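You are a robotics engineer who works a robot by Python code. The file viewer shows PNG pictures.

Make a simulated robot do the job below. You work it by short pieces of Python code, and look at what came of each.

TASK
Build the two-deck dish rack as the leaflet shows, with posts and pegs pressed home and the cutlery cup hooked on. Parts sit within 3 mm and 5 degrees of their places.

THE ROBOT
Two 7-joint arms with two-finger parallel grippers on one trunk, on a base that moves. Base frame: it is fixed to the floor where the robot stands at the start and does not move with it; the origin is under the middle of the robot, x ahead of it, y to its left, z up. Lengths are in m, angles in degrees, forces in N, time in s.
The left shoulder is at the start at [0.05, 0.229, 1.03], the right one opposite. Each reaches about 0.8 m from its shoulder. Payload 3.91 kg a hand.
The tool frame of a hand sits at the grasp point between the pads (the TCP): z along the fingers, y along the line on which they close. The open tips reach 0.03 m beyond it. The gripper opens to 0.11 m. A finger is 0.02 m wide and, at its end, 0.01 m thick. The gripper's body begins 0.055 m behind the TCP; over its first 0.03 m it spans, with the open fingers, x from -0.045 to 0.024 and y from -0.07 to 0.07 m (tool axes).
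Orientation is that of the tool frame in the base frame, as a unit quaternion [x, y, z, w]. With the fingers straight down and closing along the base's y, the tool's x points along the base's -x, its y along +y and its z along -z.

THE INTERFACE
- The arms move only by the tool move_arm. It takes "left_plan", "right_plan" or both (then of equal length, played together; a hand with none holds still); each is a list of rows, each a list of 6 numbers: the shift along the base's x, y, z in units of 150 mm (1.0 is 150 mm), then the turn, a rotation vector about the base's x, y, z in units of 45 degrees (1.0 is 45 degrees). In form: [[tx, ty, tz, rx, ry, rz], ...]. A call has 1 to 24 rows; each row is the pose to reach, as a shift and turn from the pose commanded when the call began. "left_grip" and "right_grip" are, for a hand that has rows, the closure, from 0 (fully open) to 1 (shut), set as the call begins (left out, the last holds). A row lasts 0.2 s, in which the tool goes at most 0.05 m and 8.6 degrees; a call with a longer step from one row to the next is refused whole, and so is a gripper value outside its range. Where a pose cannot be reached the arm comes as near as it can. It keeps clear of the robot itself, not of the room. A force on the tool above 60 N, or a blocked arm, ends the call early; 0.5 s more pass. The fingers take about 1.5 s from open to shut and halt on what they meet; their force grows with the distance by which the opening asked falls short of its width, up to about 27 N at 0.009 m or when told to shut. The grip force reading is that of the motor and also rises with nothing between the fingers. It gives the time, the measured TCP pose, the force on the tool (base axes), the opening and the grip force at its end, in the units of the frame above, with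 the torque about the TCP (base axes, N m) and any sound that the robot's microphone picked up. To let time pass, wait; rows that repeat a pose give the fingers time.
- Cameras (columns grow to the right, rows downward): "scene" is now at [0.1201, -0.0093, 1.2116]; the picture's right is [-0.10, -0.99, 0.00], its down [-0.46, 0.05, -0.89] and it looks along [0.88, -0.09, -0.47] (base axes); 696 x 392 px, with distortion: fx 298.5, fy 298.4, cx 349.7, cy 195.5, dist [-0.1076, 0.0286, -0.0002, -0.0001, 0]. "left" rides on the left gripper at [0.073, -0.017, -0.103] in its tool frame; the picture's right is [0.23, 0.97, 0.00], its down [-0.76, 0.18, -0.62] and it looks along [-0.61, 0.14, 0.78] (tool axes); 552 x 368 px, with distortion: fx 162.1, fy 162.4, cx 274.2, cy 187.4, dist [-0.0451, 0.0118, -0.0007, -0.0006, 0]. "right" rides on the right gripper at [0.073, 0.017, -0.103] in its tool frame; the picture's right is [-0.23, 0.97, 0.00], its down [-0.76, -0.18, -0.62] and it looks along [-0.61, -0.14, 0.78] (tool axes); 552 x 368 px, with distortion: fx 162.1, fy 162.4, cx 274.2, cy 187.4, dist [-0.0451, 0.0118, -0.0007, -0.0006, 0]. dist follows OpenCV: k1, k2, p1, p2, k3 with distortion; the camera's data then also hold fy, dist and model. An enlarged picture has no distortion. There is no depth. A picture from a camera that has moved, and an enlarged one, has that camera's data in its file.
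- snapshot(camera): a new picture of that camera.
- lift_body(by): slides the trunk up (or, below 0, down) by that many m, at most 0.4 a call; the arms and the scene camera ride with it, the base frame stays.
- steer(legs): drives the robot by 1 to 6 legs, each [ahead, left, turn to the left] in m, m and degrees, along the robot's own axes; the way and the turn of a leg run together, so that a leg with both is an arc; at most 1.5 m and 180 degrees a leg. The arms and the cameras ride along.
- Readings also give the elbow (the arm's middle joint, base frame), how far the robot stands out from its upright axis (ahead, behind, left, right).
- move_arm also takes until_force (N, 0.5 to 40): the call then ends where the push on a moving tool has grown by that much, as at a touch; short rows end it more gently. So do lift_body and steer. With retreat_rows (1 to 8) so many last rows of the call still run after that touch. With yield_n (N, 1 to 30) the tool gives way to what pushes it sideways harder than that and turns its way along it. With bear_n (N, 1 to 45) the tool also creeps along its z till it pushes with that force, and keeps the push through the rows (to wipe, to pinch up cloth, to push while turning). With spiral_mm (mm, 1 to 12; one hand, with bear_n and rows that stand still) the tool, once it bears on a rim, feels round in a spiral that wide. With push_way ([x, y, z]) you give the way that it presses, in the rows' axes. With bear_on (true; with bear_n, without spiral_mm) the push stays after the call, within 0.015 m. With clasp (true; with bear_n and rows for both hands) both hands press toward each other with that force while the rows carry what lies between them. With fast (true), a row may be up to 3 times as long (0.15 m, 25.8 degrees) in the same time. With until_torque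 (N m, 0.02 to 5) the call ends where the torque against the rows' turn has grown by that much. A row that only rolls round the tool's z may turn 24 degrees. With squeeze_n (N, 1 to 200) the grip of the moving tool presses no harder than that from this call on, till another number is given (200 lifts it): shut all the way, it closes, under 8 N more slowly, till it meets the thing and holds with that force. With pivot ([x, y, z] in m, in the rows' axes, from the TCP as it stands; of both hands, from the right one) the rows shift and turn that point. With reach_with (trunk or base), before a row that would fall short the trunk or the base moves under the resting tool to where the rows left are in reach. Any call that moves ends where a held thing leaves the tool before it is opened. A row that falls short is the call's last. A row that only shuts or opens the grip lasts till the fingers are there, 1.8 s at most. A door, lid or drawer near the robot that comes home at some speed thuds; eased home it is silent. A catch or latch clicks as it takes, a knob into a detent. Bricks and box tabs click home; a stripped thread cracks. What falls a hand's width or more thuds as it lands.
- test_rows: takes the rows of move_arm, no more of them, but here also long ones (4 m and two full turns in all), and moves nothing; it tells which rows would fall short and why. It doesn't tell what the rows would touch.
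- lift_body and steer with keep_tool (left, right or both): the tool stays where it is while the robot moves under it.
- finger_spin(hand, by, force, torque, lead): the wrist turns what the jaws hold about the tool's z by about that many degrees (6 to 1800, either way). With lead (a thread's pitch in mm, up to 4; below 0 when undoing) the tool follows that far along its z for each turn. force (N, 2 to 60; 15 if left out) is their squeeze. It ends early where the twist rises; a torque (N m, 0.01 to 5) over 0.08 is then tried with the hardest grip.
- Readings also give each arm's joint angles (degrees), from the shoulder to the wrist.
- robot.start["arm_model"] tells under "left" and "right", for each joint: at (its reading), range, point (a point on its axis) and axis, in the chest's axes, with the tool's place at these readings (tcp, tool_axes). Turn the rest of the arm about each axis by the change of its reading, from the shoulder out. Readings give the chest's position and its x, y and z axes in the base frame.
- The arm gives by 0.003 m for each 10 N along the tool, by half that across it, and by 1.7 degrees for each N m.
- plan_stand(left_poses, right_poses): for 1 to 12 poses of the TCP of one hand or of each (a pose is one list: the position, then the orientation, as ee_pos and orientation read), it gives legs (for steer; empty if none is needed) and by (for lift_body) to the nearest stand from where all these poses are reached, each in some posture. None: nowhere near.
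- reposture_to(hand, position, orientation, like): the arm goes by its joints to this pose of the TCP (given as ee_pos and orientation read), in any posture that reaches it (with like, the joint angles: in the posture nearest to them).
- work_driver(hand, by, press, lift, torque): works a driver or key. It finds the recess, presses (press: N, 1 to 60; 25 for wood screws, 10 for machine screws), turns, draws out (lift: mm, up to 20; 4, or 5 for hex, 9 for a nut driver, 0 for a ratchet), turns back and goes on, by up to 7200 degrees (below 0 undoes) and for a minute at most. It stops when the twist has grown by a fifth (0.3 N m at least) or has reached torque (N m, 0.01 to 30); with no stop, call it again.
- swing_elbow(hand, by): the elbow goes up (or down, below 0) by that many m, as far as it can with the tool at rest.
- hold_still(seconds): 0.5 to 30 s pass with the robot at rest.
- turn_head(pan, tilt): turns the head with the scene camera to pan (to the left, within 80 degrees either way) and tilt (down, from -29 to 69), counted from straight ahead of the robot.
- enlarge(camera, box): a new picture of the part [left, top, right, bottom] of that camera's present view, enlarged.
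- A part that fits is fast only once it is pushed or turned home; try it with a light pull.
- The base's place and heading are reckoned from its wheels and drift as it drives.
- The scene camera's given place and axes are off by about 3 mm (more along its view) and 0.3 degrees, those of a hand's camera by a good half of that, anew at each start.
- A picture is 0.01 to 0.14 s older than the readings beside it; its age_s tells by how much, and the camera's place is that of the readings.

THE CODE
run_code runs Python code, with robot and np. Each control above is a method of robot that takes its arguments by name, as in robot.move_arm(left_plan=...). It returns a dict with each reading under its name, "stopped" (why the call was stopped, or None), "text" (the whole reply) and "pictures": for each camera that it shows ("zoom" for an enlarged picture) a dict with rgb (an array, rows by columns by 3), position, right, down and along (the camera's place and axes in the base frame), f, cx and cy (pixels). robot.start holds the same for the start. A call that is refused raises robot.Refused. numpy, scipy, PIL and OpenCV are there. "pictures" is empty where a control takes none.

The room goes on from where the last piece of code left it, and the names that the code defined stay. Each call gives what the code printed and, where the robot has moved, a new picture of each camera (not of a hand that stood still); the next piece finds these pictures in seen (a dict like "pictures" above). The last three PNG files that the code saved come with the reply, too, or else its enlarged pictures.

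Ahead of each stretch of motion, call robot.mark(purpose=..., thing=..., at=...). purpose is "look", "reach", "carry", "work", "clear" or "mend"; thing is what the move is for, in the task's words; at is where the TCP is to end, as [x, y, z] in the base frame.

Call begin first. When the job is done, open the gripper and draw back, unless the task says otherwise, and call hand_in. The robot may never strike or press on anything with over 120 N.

Request:
begin()

```text
The code runs in /workdir/runs/start0.
t: 0.0
left_ee_pos: [0.4548, 0.1383, 1.0481]
left_orientation: [-0.001, 1.0, 0.0, 0.0]
left_force: [0.4, -0.9, 0.3]
left_moment: [0.02, -0.02, 0.03]
left_gripper_width: 0.1098
left_gripper_force: 0.0
left_joint angles: [104.7, 30.6, -72.1, 88.8, -76.6, 115.2, -116.7]
left_elbow: [0.3144, 0.3718, 1.1052]
right_ee_pos: [0.3117, -0.1625, 1.1362]
right_orientation: [0.0, 1.0, 0.0, 0.0]
right_force: [-0.1, 0.5, 0.2]
right_moment: [-0.01, 0.01, 0.02]
right_gripper_width: 0.1098
right_gripper_force: 0.1
right_joint angles: [128.6, 41.2, -77.5, 105.3, -48.2, 115.2, -102.7]
right_elbow: [0.2424, -0.4166, 1.1867]
trunk travel left (down, up): [-0.25, 0.253]
robot x, y, heading: [-0.001, 0.0001, -0.1]
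stands out: [0.5, 0.295, 0.441, 0.484]
chest position: [0.0002, 0.0004, 1.0293]
chest axes: [[1.0, 0.0, 0.0], [0.0, 1.0, 0.0], [0.0, 0.0, 1.0]]
head pan, tilt: [-5.9, 27.7]
at 0 s; pictures: scene, right, left
```

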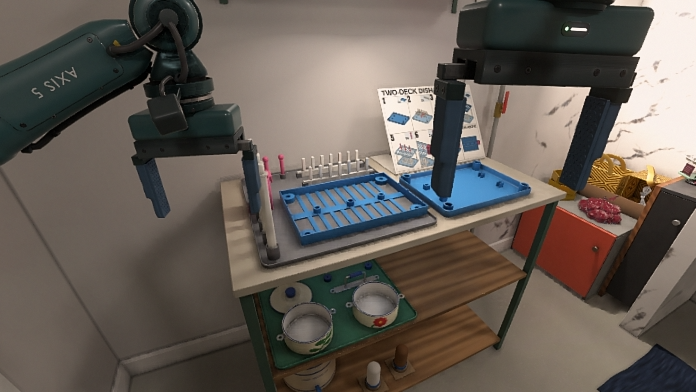

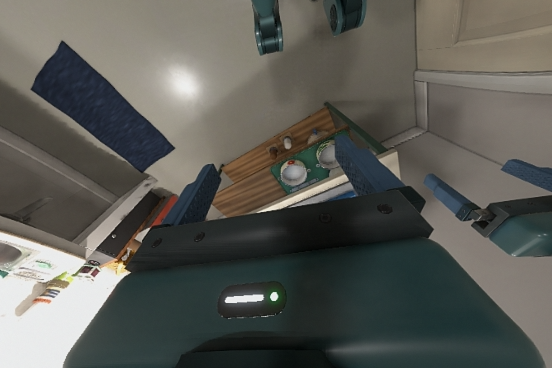

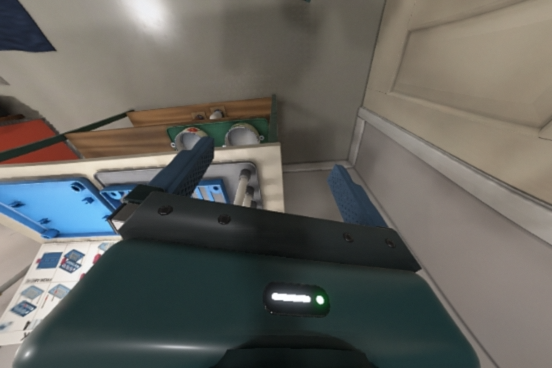

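```python
print(robot.start.keys())
for k,v in robot.start['pictures'].items():
    print(k,{a:b for a,b in v.items() if a!='rgb'})
print(robot.start['arm_model'])
r=robot.enlarge(camera='scene',box=[365,75,505,185])
r=robot.enlarge(camera='scene',box=[230,130,450,280])
r=robot.enlarge(camera='scene',box=[380,140,560,240])
```

```text
dict_keys(['stopped', 'text', 't', 'left_ee_pos', 'left_orientation', 'left_force', 'left_moment', 'left_gripper_width', 'left_gripper_force', 'left_joint angles', 'left_elbow', 'right_ee_pos', 'right_orientation', 'right_force', 'right_moment', 'right_gripper_width', 'right_gripper_force', 'right_joint angles', 'right_elbow', 'trunk travel left (down, up)', 'robot x, y, heading', 'stands out', 'chest position', 'chest axes', 'head pan, tilt', 'pictures', 'arm_model'])
scene {'position': array([ 0.1201, -0.0093,  1.2116]), 'right': array([-0.1019, -0.9948,  0.    ]), 'down': array([-0.463 ,  0.0474, -0.8851]), 'along': array([ 0.8805, -0.0902, -0.4654]), 'f': 298.5, 'cx': 349.7, 'cy': 195.5, 'fy': 298.4, 'dist': array([-1.076e-01,  2.860e-02, -2.000e-04, -1.000e-04,  0.000e+00]), 'model': 'radial', 'age_s': 0.104}
right {'position': array([ 0.239 , -0.1455,  1.2404]), 'right': array([0.2268, 0.974 , 0.    ]), 'down': array([ 0.7626, -0.1776,  0.6221]), 'along': array([ 0.6059, -0.1411, -0.783 ]), 'f': 162.1, 'cx': 274.2, 'cy': 187.4, 'fy': 162.4, 'dist': array([-0.0451,  0.0118, -0.0007, -0.0006,  0.    ]), 'model': 'radial', 'age_s': 0.086}
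left {'position': array([0.3826, 0.122 , 1.1526]), 'right': array([-2.285e-01,  9.736e-01, -6.000e-04]), 'down': array([0.7609, 0.1789, 0.6238]), 'along': array([ 0.6073,  0.1421, -0.7816]), 'f': 162.1, 'cx': 274.2, 'cy': 187.4, 'fy': 162.4, 'dist': array([-0.0451,  0.0118, -0.0007, -0.0006,  0.    ]), 'model': 'radial', 'age_s': 0.114}
{'left': {'at': [104.72, 30.65, -72.06, 88.79, -76.6, 115.16, -116.73], 'range': [[-66.0, 170.0], [-23.0, 147.0], [-147.0, 147.0], [2.0, 144.0], [-164.0, 164.0], [-115.0, 115.0], [-172.0, 172.0]], 'point': [[0.05, 0.1646, 0.0], [0.05, 0.229, 0.0], [0.1274, 0.2764, 0.0203], [0.3158, 0.3707, 0.0762], [0.3714, 0.3037, 0.1212], [0.4547, 0.1389, 0.2081], [0.4547, 0.1389, 0.1531]], 'axis': [[0.0, -1.0, 0.0], [-0.2541, 0.0, 0.9672], [-0.8321, -0.5098, -0.2186], [0.3936, -0.2649, -0.8803], [-0.4084, 0.8075, -0.4256], [0.8924, 0.4512, -0.0002], [-0.0001, 0.0005, 1.0]], 'slides': [False, False, False, False, False, False, False], 'tcp': [0.4548, 0.1389, 0.0181], 'tool_axes': [[-1.0, -0.0016, -0.0001], [-0.0016, 1.0, -0.0005], [0.0001, -0.0005, -1.0]]}, 'right': {'at': [128.61, 41.19, -77.55, 105.34, -48.18, 115.16, -102.73], 'range': [[-66.0, 170.0], [-23.0, 147.0], [-147.0, 147.0], [2.0, 144.0], [-164.0, 164.0], [-115.0, 115.0], [-172.0, 172.0]], 'point': [[0.05, -0.1646, 0.0], [0.05, -0.229, 0.0], [0.1047, -0.2902, 0.0437], [0.2397, -0.4185, 0.157], [0.2721, -0.3425, 0.2099], [0.3127, -0.1624, 0.2966], [0.3127, -0.1624, 0.2416]], 'axis': [[0.0, -1.0, 0.0], [0.624, 0.0, -0.7814], [0.588, -0.6586, 0.4696], [-0.7203, -0.1623, 0.6744], [0.1993, 0.8828, 0.4253], [-0.9754, 0.2203, -0.0001], [0.0001, 0.0, -1.0]], 'slides': [False, False, False, False, False, False, False], 'tcp': [0.3128, -0.1624, 0.1066], 'tool_axes': [[-1.0, -0.0001, -0.0001], [-0.0001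, 1.0, 0.0], [0.0001, 0.0, -1.0]]}}
at 0 s; pictures: 002_zoom.png, 003_zoom.png, 004_zoom.png
```

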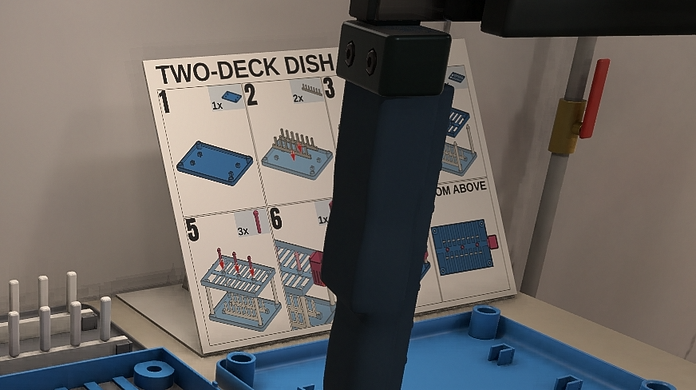

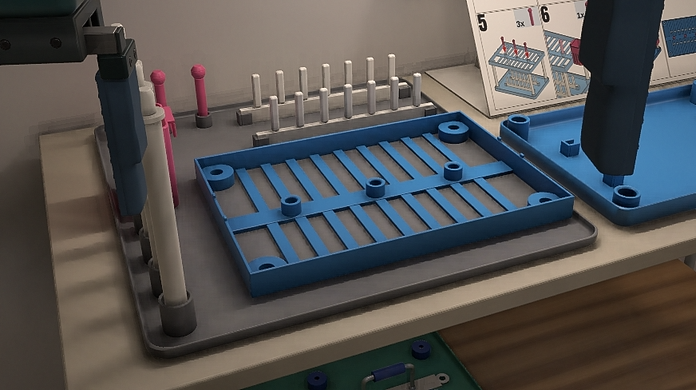

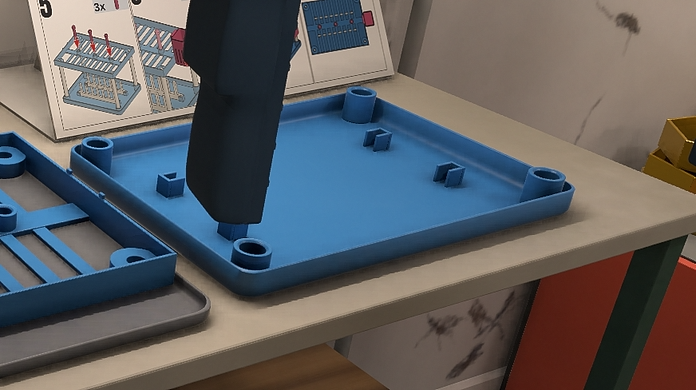

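```python
import cv2, numpy as np
from PIL import Image
from scipy.spatial.transform import Rotation as Rot
np.set_printoptions(precision=4,suppress=True)
def Kof(p): return np.array([[p['f'],0,p['cx']],[0,p.get('fy',p['f']),p['cy']],[0,0,1.]])
def Dof(p):
    d=p.get('dist',None)
    return np.zeros(5) if d is None else np.array(d,float)
def ray(p,u,v):
    x=cv2.undistortPointsIter(np.array([[[u,v]]],float),Kof(p),Dof(p),None,None,(cv2.TERM_CRITERIA_COUNT|cv2.TERM_CRITERIA_EPS,100,1e-10))[0,0]
    d=np.array(p['right'])*x[0]+np.array(p['down'])*x[1]+np.array(p['along'])
    return np.array(p['position'],float),d/np.linalg.norm(d)
def onz(p,u,v,z):
    o,d=ray(p,u,v); return o+d*(z-o[2])/d[2]
def proj(p,X):
    X=np.atleast_2d(np.array(X,float))-np.array(p['position'])
    c=np.stack([X@np.array(p['right']),X@np.array(p['down']),X@np.array(p['along'])],1)
    uv,_=cv2.projectPoints(c,np.zeros(3),np.zeros(3),Kof(p),Dof(p))
    return uv[:,0,:]
def tri(obs):
    A=np.zeros((3,3));b=np.zeros(3);rs=[]
    for p,u,v in obs:
        o,d=ray(p,u,v);M=np.eye(3)-np.outer(d,d);A+=M;b+=M@o;rs.append((o,M))
    X=np.linalg.solve(A,b)
    return X,[float(np.linalg.norm(M@(X-o))) for o,M in rs]
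def zoom(cam,box,name=None):
    r=robot.enlarge(camera=cam,box=[int(b) for b in box]); p=r['pictures']['zoom']
    if name: Z[name]=p
    return p
Z={}
P0=robot.start['pictures']
z=zoom('left',[0,160,150,360],'l1');print({a:b for a,b in z.items() if a!='rgb'},z['rgb'].shape)
z=zoom('left',[80,130,300,260],'l2')
z=zoom('scene',[230,140,330,280],'s3');print({a:b for a,b in z.items() if a!='rgb'},z['rgb'].shape)
```

```text
{'position': array([0.3826, 0.122 , 1.1526]), 'right': array([-0.2285,  0.9736, -0.0006]), 'down': array([0.7609, 0.1789, 0.6238]), 'along': array([ 0.6073,  0.1421, -0.7816]), 'f': 289.3, 'cx': 518.4, 'cy': 50.4, 'age_s': 0.114} (372, 552, 3)
{'position': array([ 0.1201, -0.0093,  1.2116]), 'right': array([-0.1019, -0.9948,  0.    ]), 'down': array([-0.463 ,  0.0474, -0.8851]), 'along': array([ 0.8805, -0.0902, -0.4654]), 'f': 810.8, 'cx': 541.5, 'cy': 153.8, 'age_s': 0.104} (390, 696, 3)
at 0 s; pictures: 005_zoom.png, 006_zoom.png, 007_zoom.png
```

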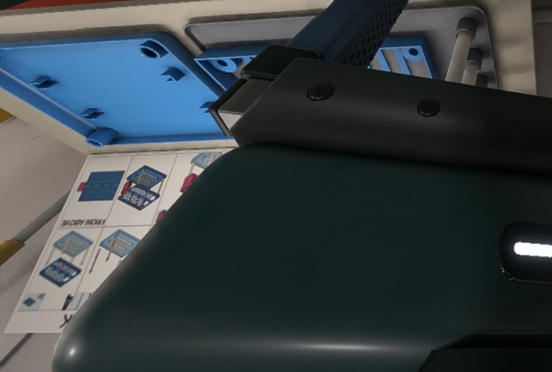

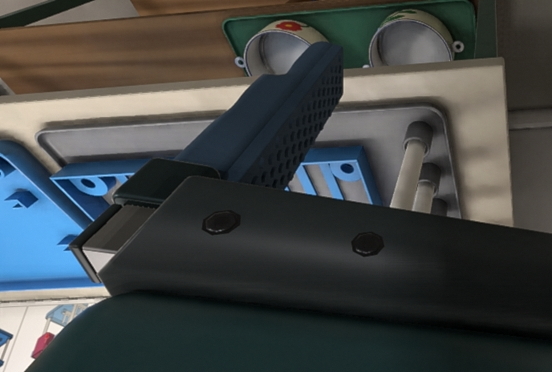

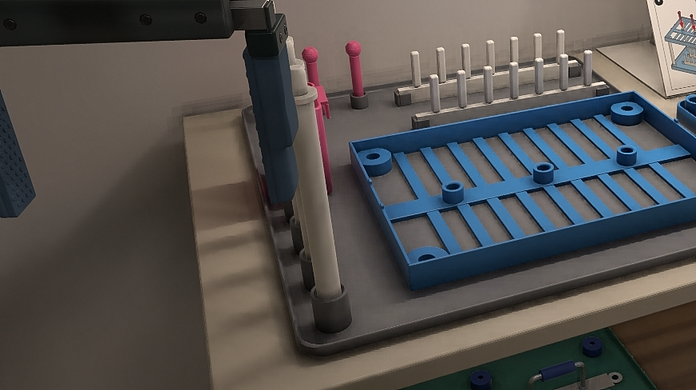

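```python
S=P0['scene']
print(tri([(S,233,291),(Z['l2'],503,58)]))
print(tri([(S,272.3,246.5),(Z['l2'],418,134)]))
print(tri([(S,448.5,205),(Z['l1'],153,47)]))
print(tri([(S,524,186),(P0['left'],-10,197)]))
for z in (0.78,0.8,0.82):
  print(z,[onz(S,*uv,z) for uv in [(233,291),(567,194),(221,181),(366,157),(448.5,210),(524,190),(477,170),(405,183)]])
z=zoom('scene',[372,80,442,180],'s4')
z=zoom('scene',[440,80,510,170],'s5')
z=zoom('left',[0,235,120,340],'l3')
```

```text
(array([0.5215, 0.1641, 0.8151]), [0.003434797204103827, 0.003434797204103695])
(array([0.5999, 0.0994, 0.8491]), [0.005601929727245793, 0.005601929727245864])
(array([ 0.7485, -0.3273,  0.8331]), [0.004833318479058168, 0.0048333184790580455])
(array([ 0.9134, -0.6696,  0.7898]), [0.006359937677904154, 0.00635993767790444])
0.78 [array([0.5589, 0.1761, 0.78  ]), array([ 0.8736, -0.8109,  0.78  ]), array([1.091, 0.344, 0.78 ]), array([ 1.2696, -0.1947,  0.78  ]), array([ 0.8185, -0.3665,  0.78  ]), array([ 0.9164, -0.6767,  0.78  ]), array([ 1.0945, -0.5955,  0.78  ]), array([ 1.0081, -0.2887,  0.78  ])]
0.8 [array([0.5385, 0.1676, 0.8   ]), array([ 0.8387, -0.7738,  0.8   ]), array([1.046 , 0.3276, 0.8   ]), array([ 1.2164, -0.1861,  0.8   ]), array([ 0.7861, -0.3499,  0.8   ]), array([ 0.8795, -0.6457,  0.8   ]), array([ 1.0493, -0.5683,  0.8   ]), array([ 0.967 , -0.2758,  0.8   ])]
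0.82 [array([0.5182, 0.159 , 0.82  ]), array([ 0.8038, -0.7367,  0.82  ]), array([1.001 , 0.3112, 0.82  ]), array([ 1.1631, -0.1775,  0.82  ]), array([ 0.7538, -0.3334,  0.82  ]), array([ 0.8426, -0.6148,  0.82  ]), array([ 1.0042, -0.5412,  0.82  ]), array([ 0.9258, -0.2628,  0.82  ])]
at 0 s; pictures: 008_zoom.png, 009_zoom.png, 010_zoom.png
```

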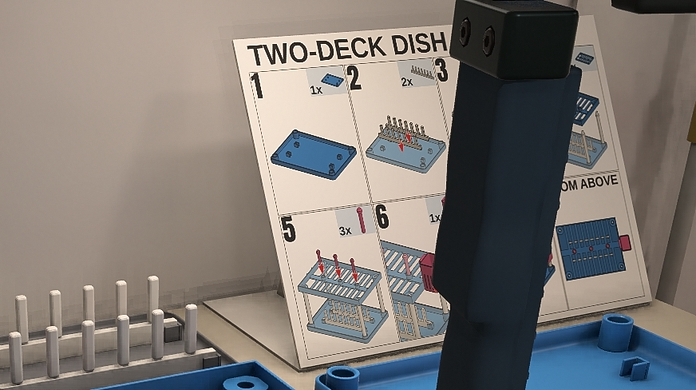

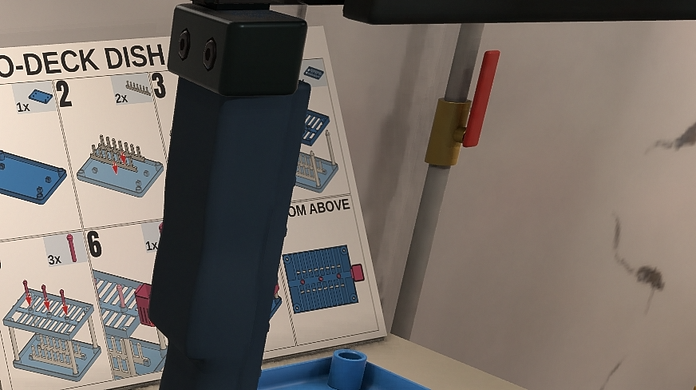

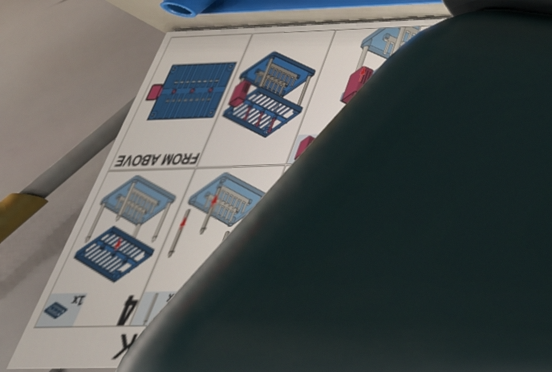

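```python
z=zoom('right',[200,0,420,120],'r1')
z=zoom('right',[190,90,410,230],'r2')
R=P0['right']
for uv in [(268,52),(345,35)]:
    print([onz(R,*uv,z) for z in (0,0.1,0.3,0.6)])
print(tri([(S,233,291),(R,398,150)]))
print(tri([(S,233,291),(R,398,150),(Z['l2'],503,58)]))
zt=0.815
O=onz(S,233,291,zt);B=onz(S,567,194,zt);print(O,B,np.degrees(np.arctan2(*(B-O)[[1,0]]))+90)
```

```text
[array([ 0.1872, -0.171 ,  0.    ]), array([ 0.1914, -0.169 ,  0.1   ]), array([ 0.1997, -0.1648,  0.3   ]), array([ 0.2123, -0.1587,  0.6   ])]
[array([0.2099, 0.2775, 0.    ]), array([0.2123, 0.2434, 0.1   ]), array([0.2169, 0.1752, 0.3   ]), array([0.224 , 0.0729, 0.6   ])]
(array([0.5124, 0.1555, 0.8229]), [0.0024809536016400834, 0.0024809536016400765])
(array([0.5221, 0.1643, 0.8108]), [0.004489335151709156, 0.003666596181289186, 0.0034303655269911663])
[0.5233 0.1611 0.815 ] [ 0.8125 -0.7459  0.815 ] 17.68516156983509
at 0 s; pictures: 011_zoom.png, 012_zoom.png
```

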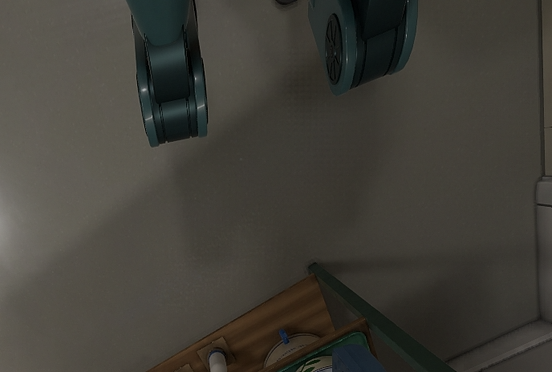

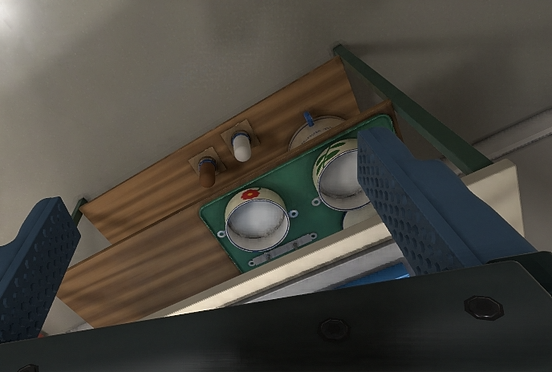

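```python
th=np.radians(17.7);A=np.array([np.cos(th),np.sin(th),0]);L=np.array([-np.sin(th),np.cos(th),0])
def T(X): d=np.array(X)-O; return np.array([d@A,d@L,X[2]])
s3=Z['s3']
for n,uv,z in [('post1 base',(332,320),0.82),('peg base',(360,103),0.82),('comb1 L',(420,125),0.825),('comb1 R',(600,92),0.825),('comb2 L',(400,100),0.825),('comb2 R',(575,70),0.825),('deck FL',(411,265),0.845),('deck BL',(350,145),0.845),('deck BR',(636,92),0.845)]:
    print(n,T(onz(s3,*uv,z)))
for n,uv in [('FL',(448.5,204.5)),('FR',(524,185)),('BR',(476,165)),('BL',(406,176))]:
    print(n,T(onz(S,*uv,0.84)))
print('back-left',T(onz(S,221,181,zt)),'front-right',T(B))
b=onz(s3,332,320,0.82);o,d=ray(s3,302,95);t=np.linalg.norm((b-o)[:2])/np.linalg.norm(d[:2]);print('collar',o+d*t)
o,d=ray(s3,297,62);t=np.linalg.norm((b-o)[:2])/np.linalg.norm(d[:2]);print('top',o+d*t)
AM=robot.start['arm_model']
def fk(hand,q):
    m=AM[hand];Rm=np.eye(3);t=np.zeros(3);pts=[];axs=[]
    for i in range(7):
        p=np.array(m['point'][i]);a=np.array(m['axis'][i]);a=a/np.linalg.norm(a)
        pts.append(Rm@p+t);axs.append(Rm@a)
        Ri=Rot.from_rotvec(a*np.radians(q[i]-m['at'][i])).as_matrix()
        t=t+Rm@(p-Ri@p);Rm=Rm@Ri
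    return Rm@np.array(m['tcp'])+t,Rm@np.array(m['tool_axes']).T,np.array(pts),np.array(axs)
def ik(hand,pos,Rt,q0,it=150):
    m=AM[hand];rg=np.array(m['range']);q=np.array(q0,float)
    for k in range(it):
        p,Rc,pts,axs=fk(hand,q)
        e=np.r_[pos-p,0.3*Rot.from_matrix(Rt@Rc.T).as_rotvec()]
        if np.linalg.norm(e)<3e-4:break
        J=np.vstack([np.cross(axs,p-pts).T,0.3*axs.T])
        W=np.ones(7)
        for _ in range(3):
            Jw=J*W;dq=W*(Jw.T@np.linalg.solve(Jw@Jw.T+4e-4*np.eye(6),e))
            bad=((q<=rg[:,0]+2.01)&(dq<0))|((q>=rg[:,1]-2.01)&(dq>0))
            if not bad.any():break
            W[bad]=0
        dq=np.degrees(dq);dq*=min(1,15/max(abs(dq).max(),1e-9))
        q=np.clip(q+dq,rg[:,0]+2,rg[:,1]-2)
    return q,np.linalg.norm(e)
Rdown=np.diag([-1.,1,-1])
for h in (-0.05,0.05,0.15,0.25):
  for zz in (0.86,1.0,1.15):
    out=[]
    for y in (0.55,0.4,0.229,0,-0.15):
        best=None
        for x in np.arange(0.7,0.2,-0.02):
            q,e=ik('left',np.array([x,y,zz-1.03-h]),Rdown,AM['left']['at'],60)
            if e<1e-3: best=round(x,2);break
        out.append(best)
    print(h,zz,out)
```

```text
post1 base [ 0.0649 -0.0874  0.82  ]
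peg base [ 0.4502 -0.1927  0.82  ]
comb1 L [ 0.3538 -0.2383  0.825 ]
comb1 R [ 0.356  -0.4613  0.825 ]
comb2 L [ 0.4286 -0.2356  0.825 ]
comb2 R [ 0.4315 -0.4644  0.825 ]
deck FL [ 0.0746 -0.1526  0.845 ]
deck BL [ 0.2963 -0.1517  0.845 ]
deck BR [ 0.2987 -0.477   0.845 ]
FL [ 0.0656 -0.5341  0.84  ]
FR [ 0.0659 -0.8253  0.84  ]
BR [ 0.2447 -0.8056  0.84  ]
BL [ 0.2608 -0.5319  0.84  ]
back-left [ 0.5127 -0.0017  0.815 ] front-right [-0.0002 -0.952   0.815 ]
collar [0.6122 0.095  1.0025]
top [0.6122 0.0951 1.0251]
-0.05 0.86 [None, np.float64(0.58), np.float64(0.64), np.float64(0.6), np.float64(0.48)]
-0.05 1.0 [None, np.float64(0.54), np.float64(0.62), np.float64(0.56), np.float64(0.44)]
-0.05 1.15 [None, None, np.float64(0.52), np.float64(0.46), np.float64(0.32)]
0.05 0.86 [None, np.float64(0.58), np.float64(0.64), np.float64(0.6), np.float64(0.5)]
0.05 1.0 [None, np.float64(0.56), np.float64(0.64), np.float64(0.6), np.float64(0.48)]
0.05 1.15 [None, np.float64(0.5), np.float64(0.6), np.float64(0.54), np.float64(0.42)]
0.15 0.86 [None, np.float64(0.56), np.float64(0.64), np.float64(0.6), np.float64(0.48)]
0.15 1.0 [None, np.float64(0.58), np.float64(0.64), np.float64(0.6), np.float64(0.5)]
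0.15 1.15 [None, np.float64(0.56), np.float64(0.62), np.float64(0.58), np.float64(0.46)]
0.25 0.86 [None, np.float64(0.52), np.float64(0.6), np.float64(0.56), np.float64(0.42)]
0.25 1.0 [None, np.float64(0.56), np.float64(0.64), np.float64(0.6), np.float64(0.48)]
0.25 1.15 [None, np.float64(0.58), np.float64(0.64), np.float64(0.6), np.float64(0.48)]
at 0 s; pictures: none, as the robot has not moved
```

```python
robot.mark(purpose='reach',thing='plate dividers of the dish rack',at=[0.312,-0.1625,1.286])
r=robot.lift_body(by=0.15);print(r['text'])
```

```text
t: 2.4
left_ee_pos: [0.455, 0.1397, 1.1963]
left_orientation: [-0.001, 1.0, 0.0, 0.0]
left_force: [-0.4, 0.0, 0.1]
left_moment: [0.01, 0.01, 0.0]
left_gripper_width: 0.1098
left_gripper_force: 0.1
left_joint angles: [104.8, 30.7, -72.2, 88.8, -76.5, 115.1, -116.7]
left_elbow: [0.3153, 0.3729, 1.2553]
right_ee_pos: [0.3133, -0.1626, 1.2858]
right_orientation: [0.0, 1.0, 0.0, 0.0]
right_force: [-0.2, 0.0, -1.4]
right_moment: [-0.05, -0.01, -0.03]
right_gripper_width: 0.1098
right_gripper_force: 0.1
right_joint angles: [128.7, 41.2, -77.7, 105.3, -48.1, 115.1, -102.8]
right_elbow: [0.2395, -0.4178, 1.3361]
trunk travel left (down, up): [-0.4, 0.103]
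robot x, y, heading: [-0.001, 0.0001, -0.1]
stands out: [0.501, 0.295, 0.441, 0.484]
chest position: [0.0002, 0.0007, 1.1788]
chest axes: [[1.0, 0.0, -0.0002], [0.0, 1.0, 0.0], [0.0002, 0.0, 1.0]]
head pan, tilt: [-5.9, 27.7]
at 2 s; pictures: scene, right, left
```

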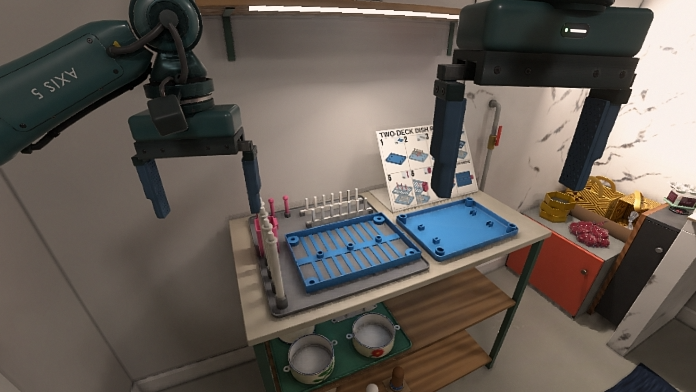

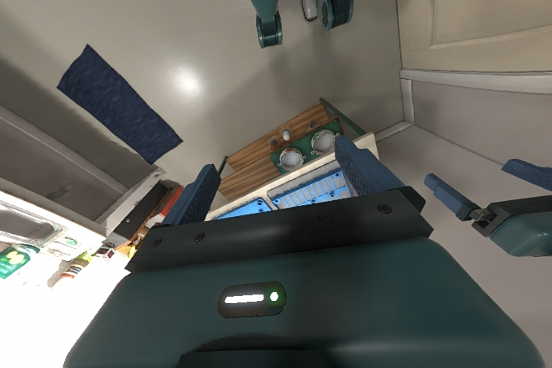

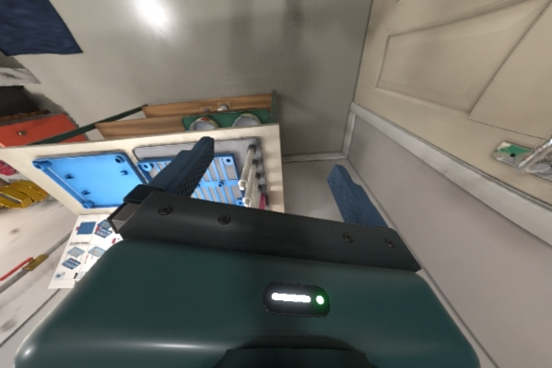

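```python
P1=dict(seen)
z=zoom('scene',[235,180,385,265],'a1')
z=zoom('scene',[385,185,545,275],'a2')
z=zoom('scene',[225,255,385,345],'a3')
```

```text
at 2 s; pictures: 015_zoom.png, 016_zoom.png, 017_zoom.png
```

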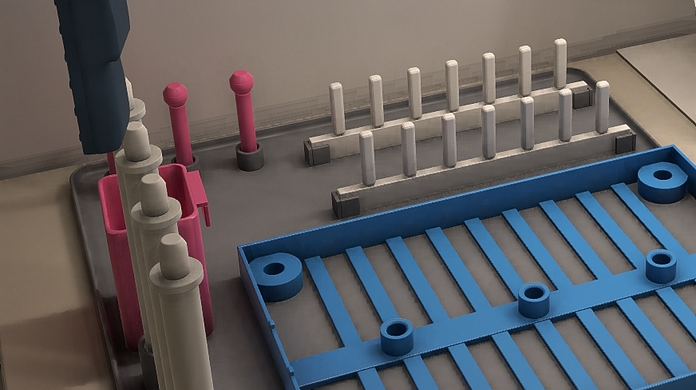

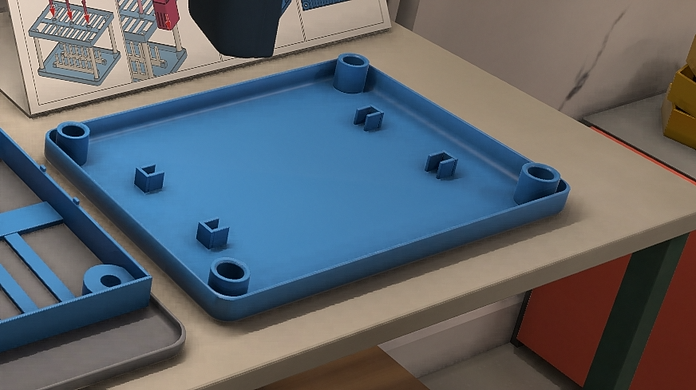

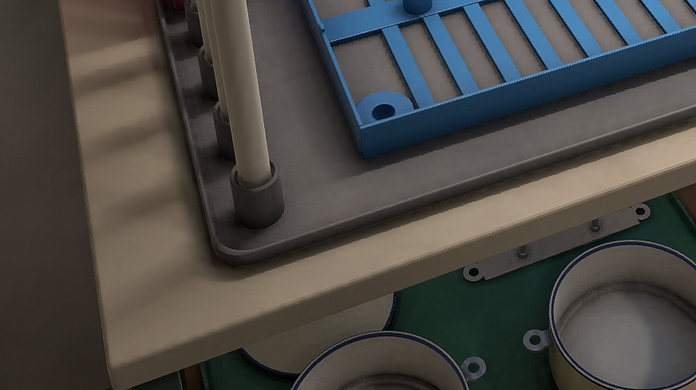

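```python
a1,a2,a3=Z['a1'],Z['a2'],Z['a3']
def show(n,res): X,e=res; print(n,X,T(X),np.round(e,4))
show('corner',tri([(S,233,291),(a3,110,372)]))
show('peg3 ball',tri([(s3,353,48),(a1,241,83)]))
show('peg2 ball',tri([(s3,310,55),(a1,175,95)]))
show('comb1 t1',tri([(s3,434,76),(a1,366,133)]))
show('comb1 t7',tri([(s3,588,52),(a1,603,83)]))
show('comb2 t1',tri([(s3,415,53),(a1,335,85)]))
show('comb2 t7',tri([(s3,560,31),(a1,560,41)]))
show('deck s1',tri([(s3,453,186),(a1,397,328)]))
show('deck s2',tri([(s3,544,167),(a1,534,292)]))
show('deck s3',tri([(s3,626,149),(a1,661,259)]))
show('deck BLc',tri([(s3,350,143),(a1,238,246)]))
show('deck FLc',tri([(s3,410,265),(a3,360,127)]))
show('deck BRc',tri([(s3,636,92),(a1,675,146)]))
show('post1 top',tri([(s3,297,62),(a1,172,240)]))
show('FL',tri([(S,448.5,204.3),(a2,229,270)]))
show('FR',tri([(S,524.5,185),(a2,541,173)]))
print(P1['scene']['position'])
```

```text
corner [0.5321 0.1647 0.8064] [0.0095 0.0007 0.8064] [0.0001 0.0001]
peg3 ball [1.028  0.1176 0.8823] [ 0.4676 -0.1949  0.8823] [0.0001 0.0001]
peg2 ball [1.023  0.1664 0.8774] [ 0.4776 -0.1469  0.8774] [0. 0.]
comb1 t1 [0.9691 0.0243 0.8674] [ 0.3831 -0.2659  0.8674] [0. 0.]
comb1 t7 [ 1.0303 -0.159   0.8659] [ 0.3857 -0.4591  0.8659] [0.0002 0.0002]
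comb2 t1 [1.0486 0.0485 0.8657] [ 0.4663 -0.267   0.8657] [0.0003 0.0003]
comb2 t7 [ 1.1003 -0.1337  0.8691] [ 0.4601 -0.4562  0.8691] [0.0002 0.0002]
deck s1 [0.8007 0.0064 0.8215] [ 0.2172 -0.2318  0.8215] [0.0001 0.0001]
deck s2 [ 0.827  -0.084   0.8229] [ 0.2148 -0.3259  0.8229] [0.0002 0.0002]
deck s3 [ 0.8491 -0.172   0.8271] [ 0.2092 -0.4164  0.8271] [0.0005 0.0005]
deck BLc [0.8973 0.1138 0.8245] [ 0.3419 -0.1588  0.8245] [0.0001 0.0001]
deck FLc [0.6678 0.042  0.826 ] [ 0.1015 -0.1574  0.826 ] [0.0003 0.0003]
deck BRc [ 0.9946 -0.2117  0.8267] [ 0.3356 -0.4984  0.8267] [0.0005 0.0005]
post1 top [0.6174 0.0968 1.0231] [ 0.0701 -0.0899  1.0231] [0.0006 0.0006]
FL [ 0.7654 -0.336   0.8305] [ 0.0795 -0.5472  0.8305] [0.0004 0.0004]
FR [ 0.861  -0.6263  0.8276] [ 0.0823 -0.8528  0.8276] [0.0004 0.0004]
[ 0.1203 -0.0094  1.3612]
at 2 s; pictures: none, as the robot has not moved
```

```python
z=zoom('right',[220,0,390,110],'r3')
z=zoom('left',[150,0,400,150],'l4')
z=zoom('right',[200,90,400,220],'r4')
print(tri([(P0['right'],268,54),(P1['right'],270,48)]))
print(tri([(P0['right'],334,36),(P1['right'],329,29)]))
zt=0.806
O2=onz(a3,110,372,zt);B2=onz(P1['scene'],551,232,zt);B3=onz(S,567,194,zt);print(O2,B2,B3,np.degrees(np.arctan2(*(B2-O2)[[1,0]]))+90)
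```

```text
(array([ 0.2432, -0.1437,  1.4111]), [0.002569395118374645, 0.002569395118374626])
(array([0.2121, 0.0219, 0.7146]), [0.017324410433570133, 0.017324410433570112])
[0.5324 0.1647 0.806 ] [ 0.8375 -0.7653  0.806 ] [ 0.8282 -0.7627  0.806 ] 18.1586527314507
at 2 s; pictures: 018_zoom.png, 019_zoom.png, 020_zoom.png
```

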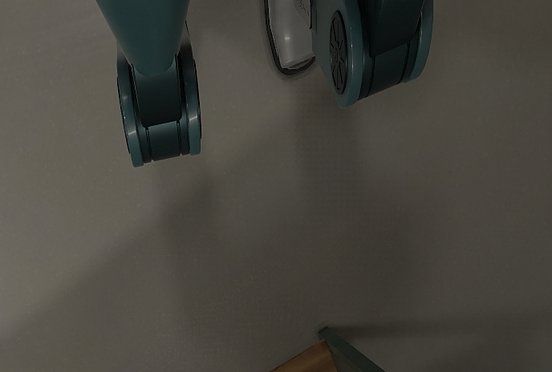

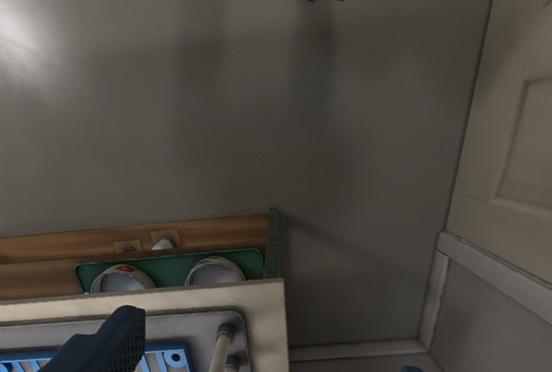

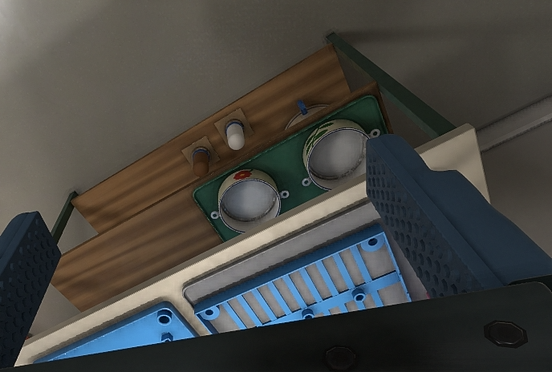

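```python
O=np.array([0.532,0.165,0.]);th=np.radians(18.0);A=np.array([np.cos(th),np.sin(th),0]);L=np.array([-np.sin(th),np.cos(th),0])
def Tinv(a,l,z): return O+a*A+l*L+np.array([0,0,z])
def leg_to(goal_xy,goal_h,cur):
    x,y,h=cur;d=np.array(goal_xy[:2])-np.array([x,y]);dh=goal_h-h
    ang=np.radians(h+dh/2);c,s=np.cos(ang),np.sin(ang)
    k=1/np.sinc(np.radians(dh/2)/np.pi)
    return [float(k*(c*d[0]+s*d[1])),float(k*(-s*d[0]+c*d[1])),float(dh)]
g=Tinv(-0.26,-0.29,0);lg=leg_to(g,18.0,r['robot x, y, heading']);print(g,lg)
robot.mark(purpose='reach',thing='plate dividers of the dish rack',at=list(g+0.313*A-0.163*L+np.array([0,0,1.286])))
r=robot.steer(legs=[lg]);print(r['text'])
r=robot.turn_head(pan=-20,tilt=48);print(r['text'])
```

```text
[ 0.3743 -0.1912  0.    ] [0.3424390471990995, -0.24834621756852834, 18.1]
t: 9.2
left_ee_pos: [0.7411, 0.0847, 1.1989]
left_orientation: [-0.14, 0.99, 0.0, 0.0]
left_force: [0.3, -0.1, 0.2]
left_moment: [-0.03, 0.02, 0.01]
left_gripper_width: 0.1098
left_gripper_force: 0.0
left_joint angles: [104.8, 30.6, -72.1, 88.8, -76.5, 115.1, -116.7]
left_elbow: [0.5451, 0.2694, 1.2549]
right_ee_pos: [0.6877, -0.2429, 1.288]
right_orientation: [-0.138, 0.99, 0.0, 0.0]
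right_force: [-0.2, 0.7, 0.4]
right_moment: [0.01, 0.0, 0.02]
right_gripper_width: 0.1098
right_gripper_force: 0.0
right_joint angles: [128.8, 41.2, -77.7, 105.2, -48.1, 115.1, -102.8]
right_elbow: [0.6893, -0.5092, 1.3408]
trunk travel left (down, up): [-0.4, 0.103]
robot x, y, heading: [0.3453, -0.1743, 16.0]
stands out: [0.5, 0.295, 0.441, 0.483]
chest position: [0.3429, -0.1737, 1.1792]
chest axes: [[0.9615, 0.2749, 0.0], [-0.2749, 0.9615, 0.0], [0.0, 0.0, 1.0]]
head pan, tilt: [-5.9, 27.7]
stops so far: 1
stopped in leg 1: the robot was blocked (the scanner: something stands in the base's way); the commanded pose is now the measured one
t: 10.5
left_ee_pos: [0.7411, 0.0847, 1.1988]
left_orientation: [-0.14, 0.99, 0.0, 0.0]
left_force: [0.0, -0.3, -0.9]
left_moment: [-0.02, 0.03, -0.01]
left_gripper_width: 0.1098
left_gripper_force: 0.0
left_joint angles: [104.8, 30.6, -72.1, 88.8, -76.5, 115.1, -116.7]
left_elbow: [0.5451, 0.2694, 1.2549]
right_ee_pos: [0.6877, -0.2429, 1.288]
right_orientation: [-0.138, 0.99, 0.0, 0.0]
right_force: [0.5, -1.4, 0.4]
right_moment: [0.01, 0.04, 0.01]
right_gripper_width: 0.1098
right_gripper_force: 0.1
right_joint angles: [128.8, 41.2, -77.7, 105.2, -48.1, 115.1, -102.8]
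right_elbow: [0.6893, -0.5092, 1.3408]
trunk travel left (down, up): [-0.4, 0.103]
robot x, y, heading: [0.3453, -0.1743, 16.0]
stands out: [0.5, 0.295, 0.441, 0.483]
chest position: [0.3429, -0.1737, 1.1792]
chest axes: [[0.9615, 0.2749, 0.0], [-0.2749, 0.9615, 0.0], [0.0, 0.0, 1.0]]
head pan, tilt: [-20.0, 48.1]
stops so far: 1
at 10 s; pictures: scene, right, left
```

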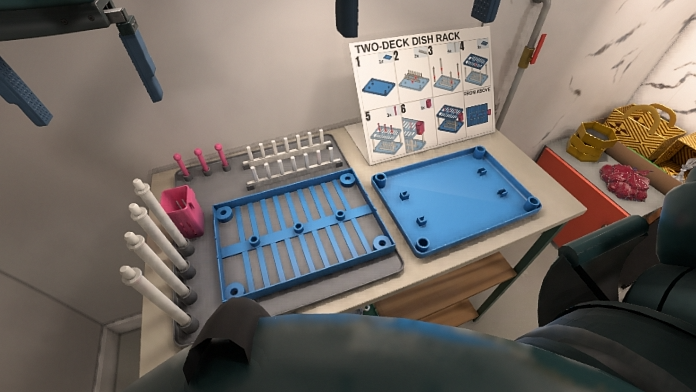

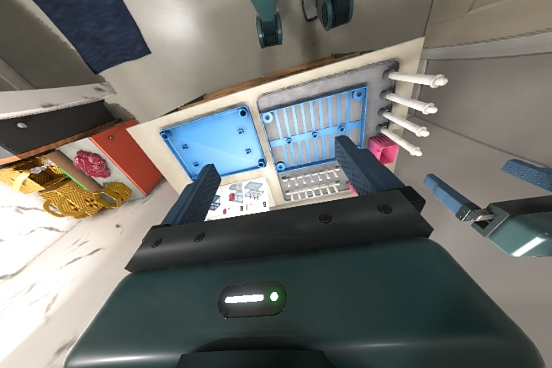

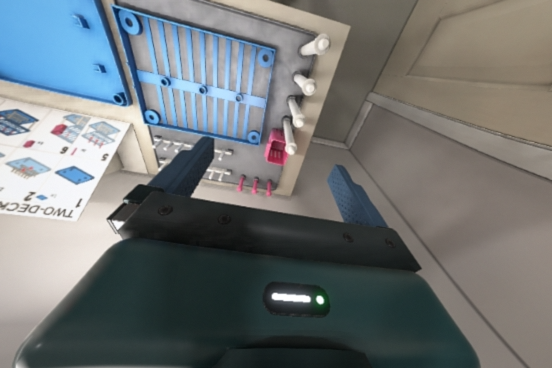

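```python
P2=dict(seen)
z=zoom('scene',[345,25,505,115],'lf1')
z=zoom('scene',[352,85,502,170],'lf2')
z=zoom('scene',[400,35,500,100],'lf3')
```

```text
at 10 s; pictures: 024_zoom.png, 025_zoom.png, 026_zoom.png
```

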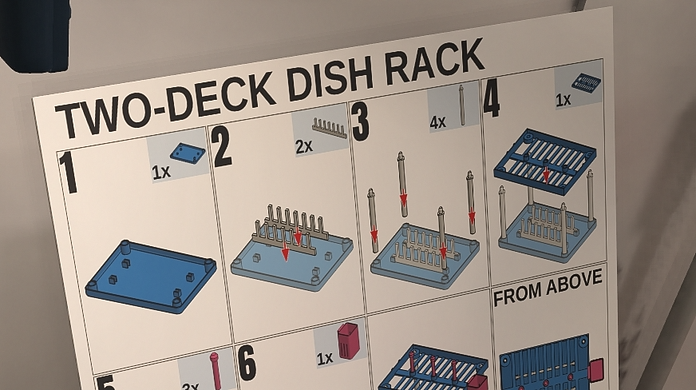

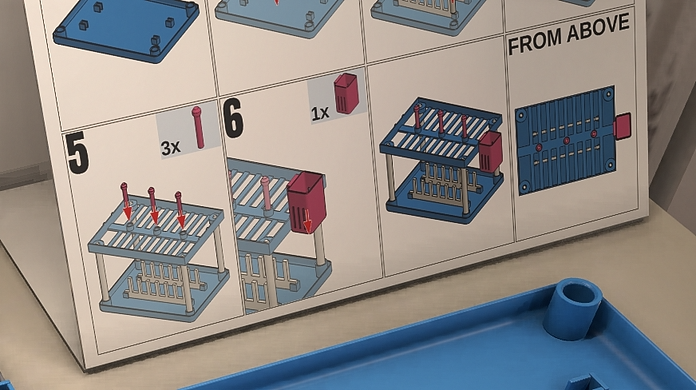

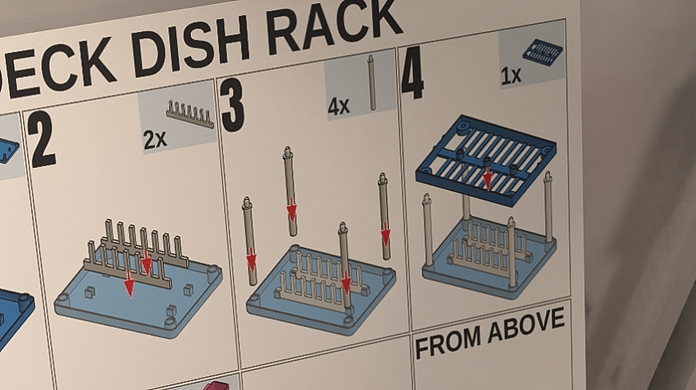

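```python
def zoom_at(cam,X,w=None,name=None,pic=None):
    p=pic if pic is not None else robot.snapshot(camera=cam)['pictures'][cam]
    u,v=proj(p,X)[0];H,W=p['rgb'].shape[:2]
    w=w or W/6; h=w*H/W
    l=np.clip(u-w/2,0,W-w);t=np.clip(v-h/2,0,H-h)
    return zoom(cam,[round(l),round(t),round(l+w),round(t+h)],name)
z=zoom('scene',[362,165,478,262],'b1')
z=zoom('scene',[440,145,556,215],'b2')
z=zoom('scene',[235,125,351,195],'b3')
```

```text
at 10 s; pictures: 027_zoom.png, 028_zoom.png, 029_zoom.png
```

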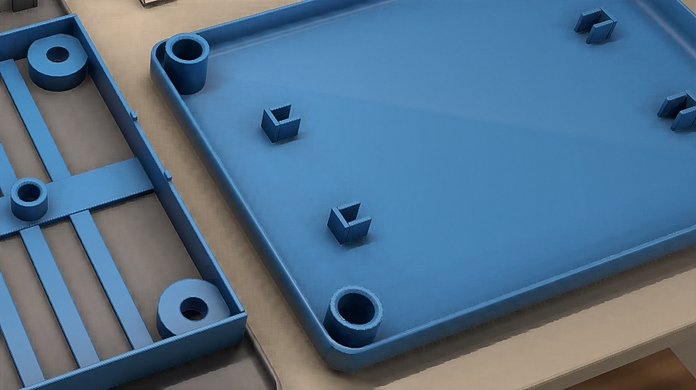

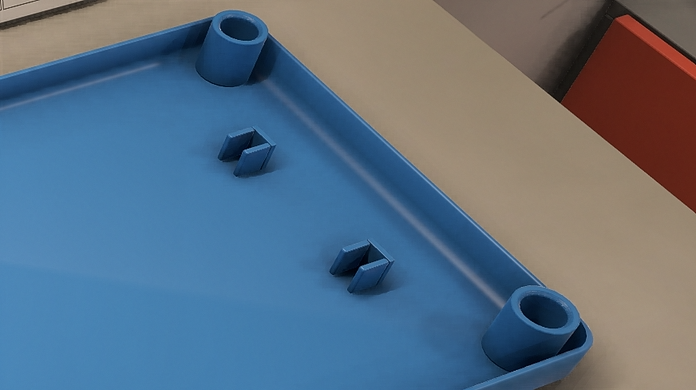

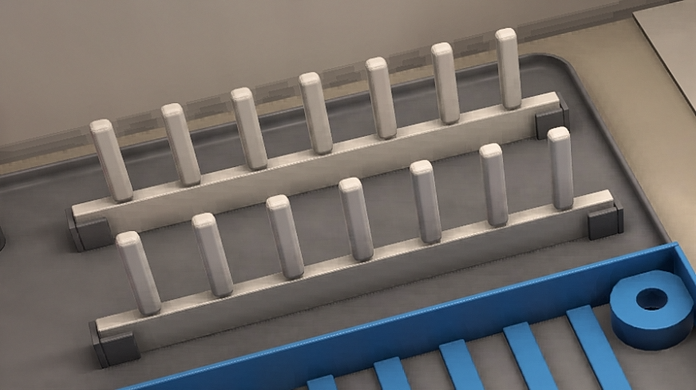

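```python
z=zoom('right',[152,100,272,184],'c1')
z=zoom('right',[270,150,362,211],'c2')
z=zoom('left',[140,125,290,210],'c3')
```

```text
at 10 s; pictures: 030_zoom.png, 031_zoom.png, 032_zoom.png
```

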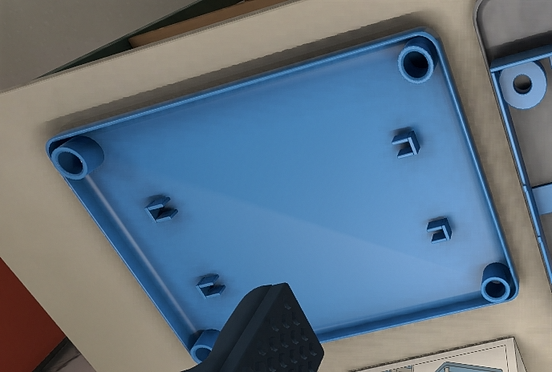

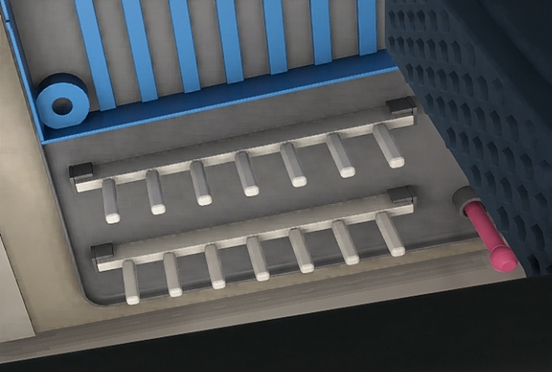

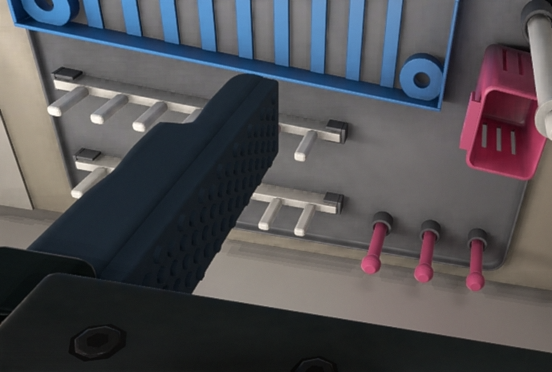

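```python
z=zoom('scene',[140,135,256,245],'b4')
z=zoom('scene',[105,170,225,300],'b5')
z=zoom('scene',[200,170,400,305],'b6')
```

```text
at 10 s; pictures: 033_zoom.png, 034_zoom.png, 035_zoom.png
```

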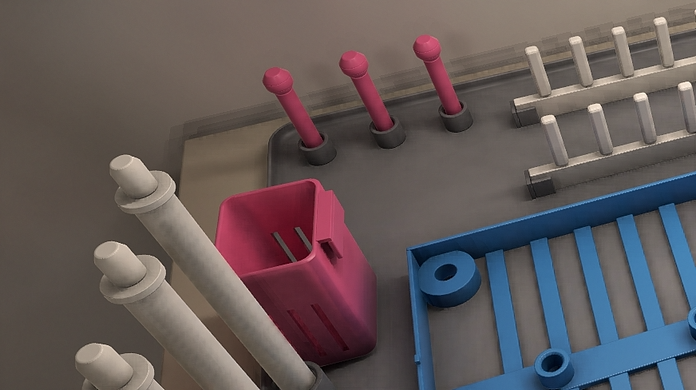

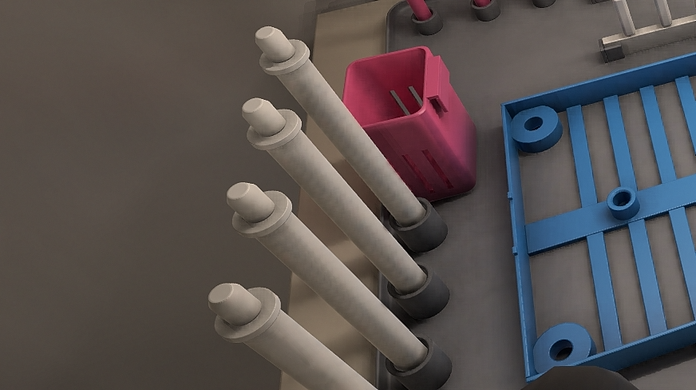

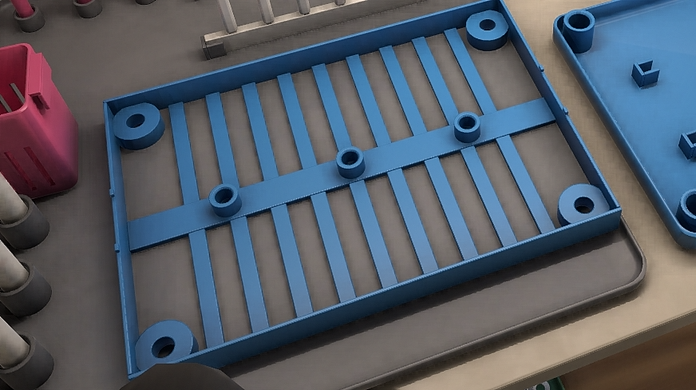

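```python
z=zoom('right',[350,60,470,170],'c4')
z=zoom('right',[252,82,382,176],'c5')
z=zoom('left',[205,25,365,170],'c6')
```

```text
at 10 s; pictures: 036_zoom.png, 037_zoom.png, 038_zoom.png
```

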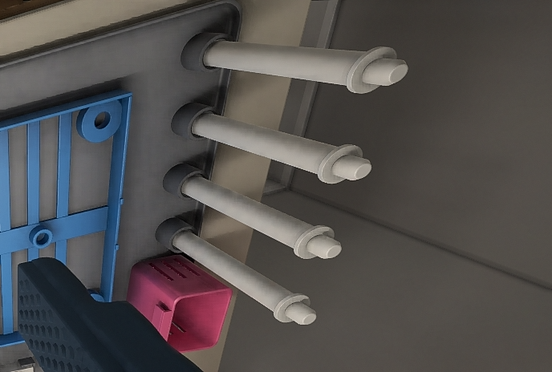

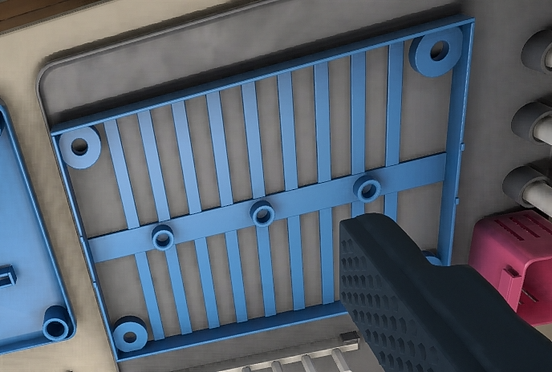

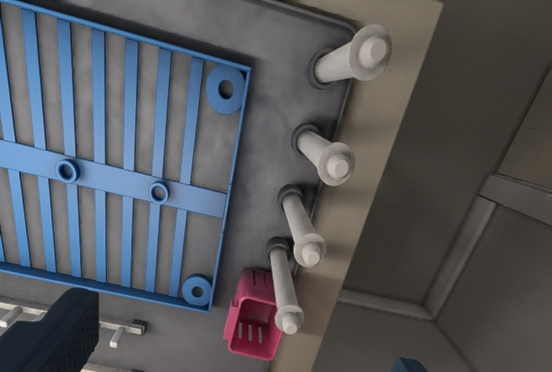

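```python
z=zoom('left',[50,0,200,110],'c7')
z=zoom('left',[140,35,285,150],'c8')
```

```text
at 10 s; pictures: 039_zoom.png, 040_zoom.png
```

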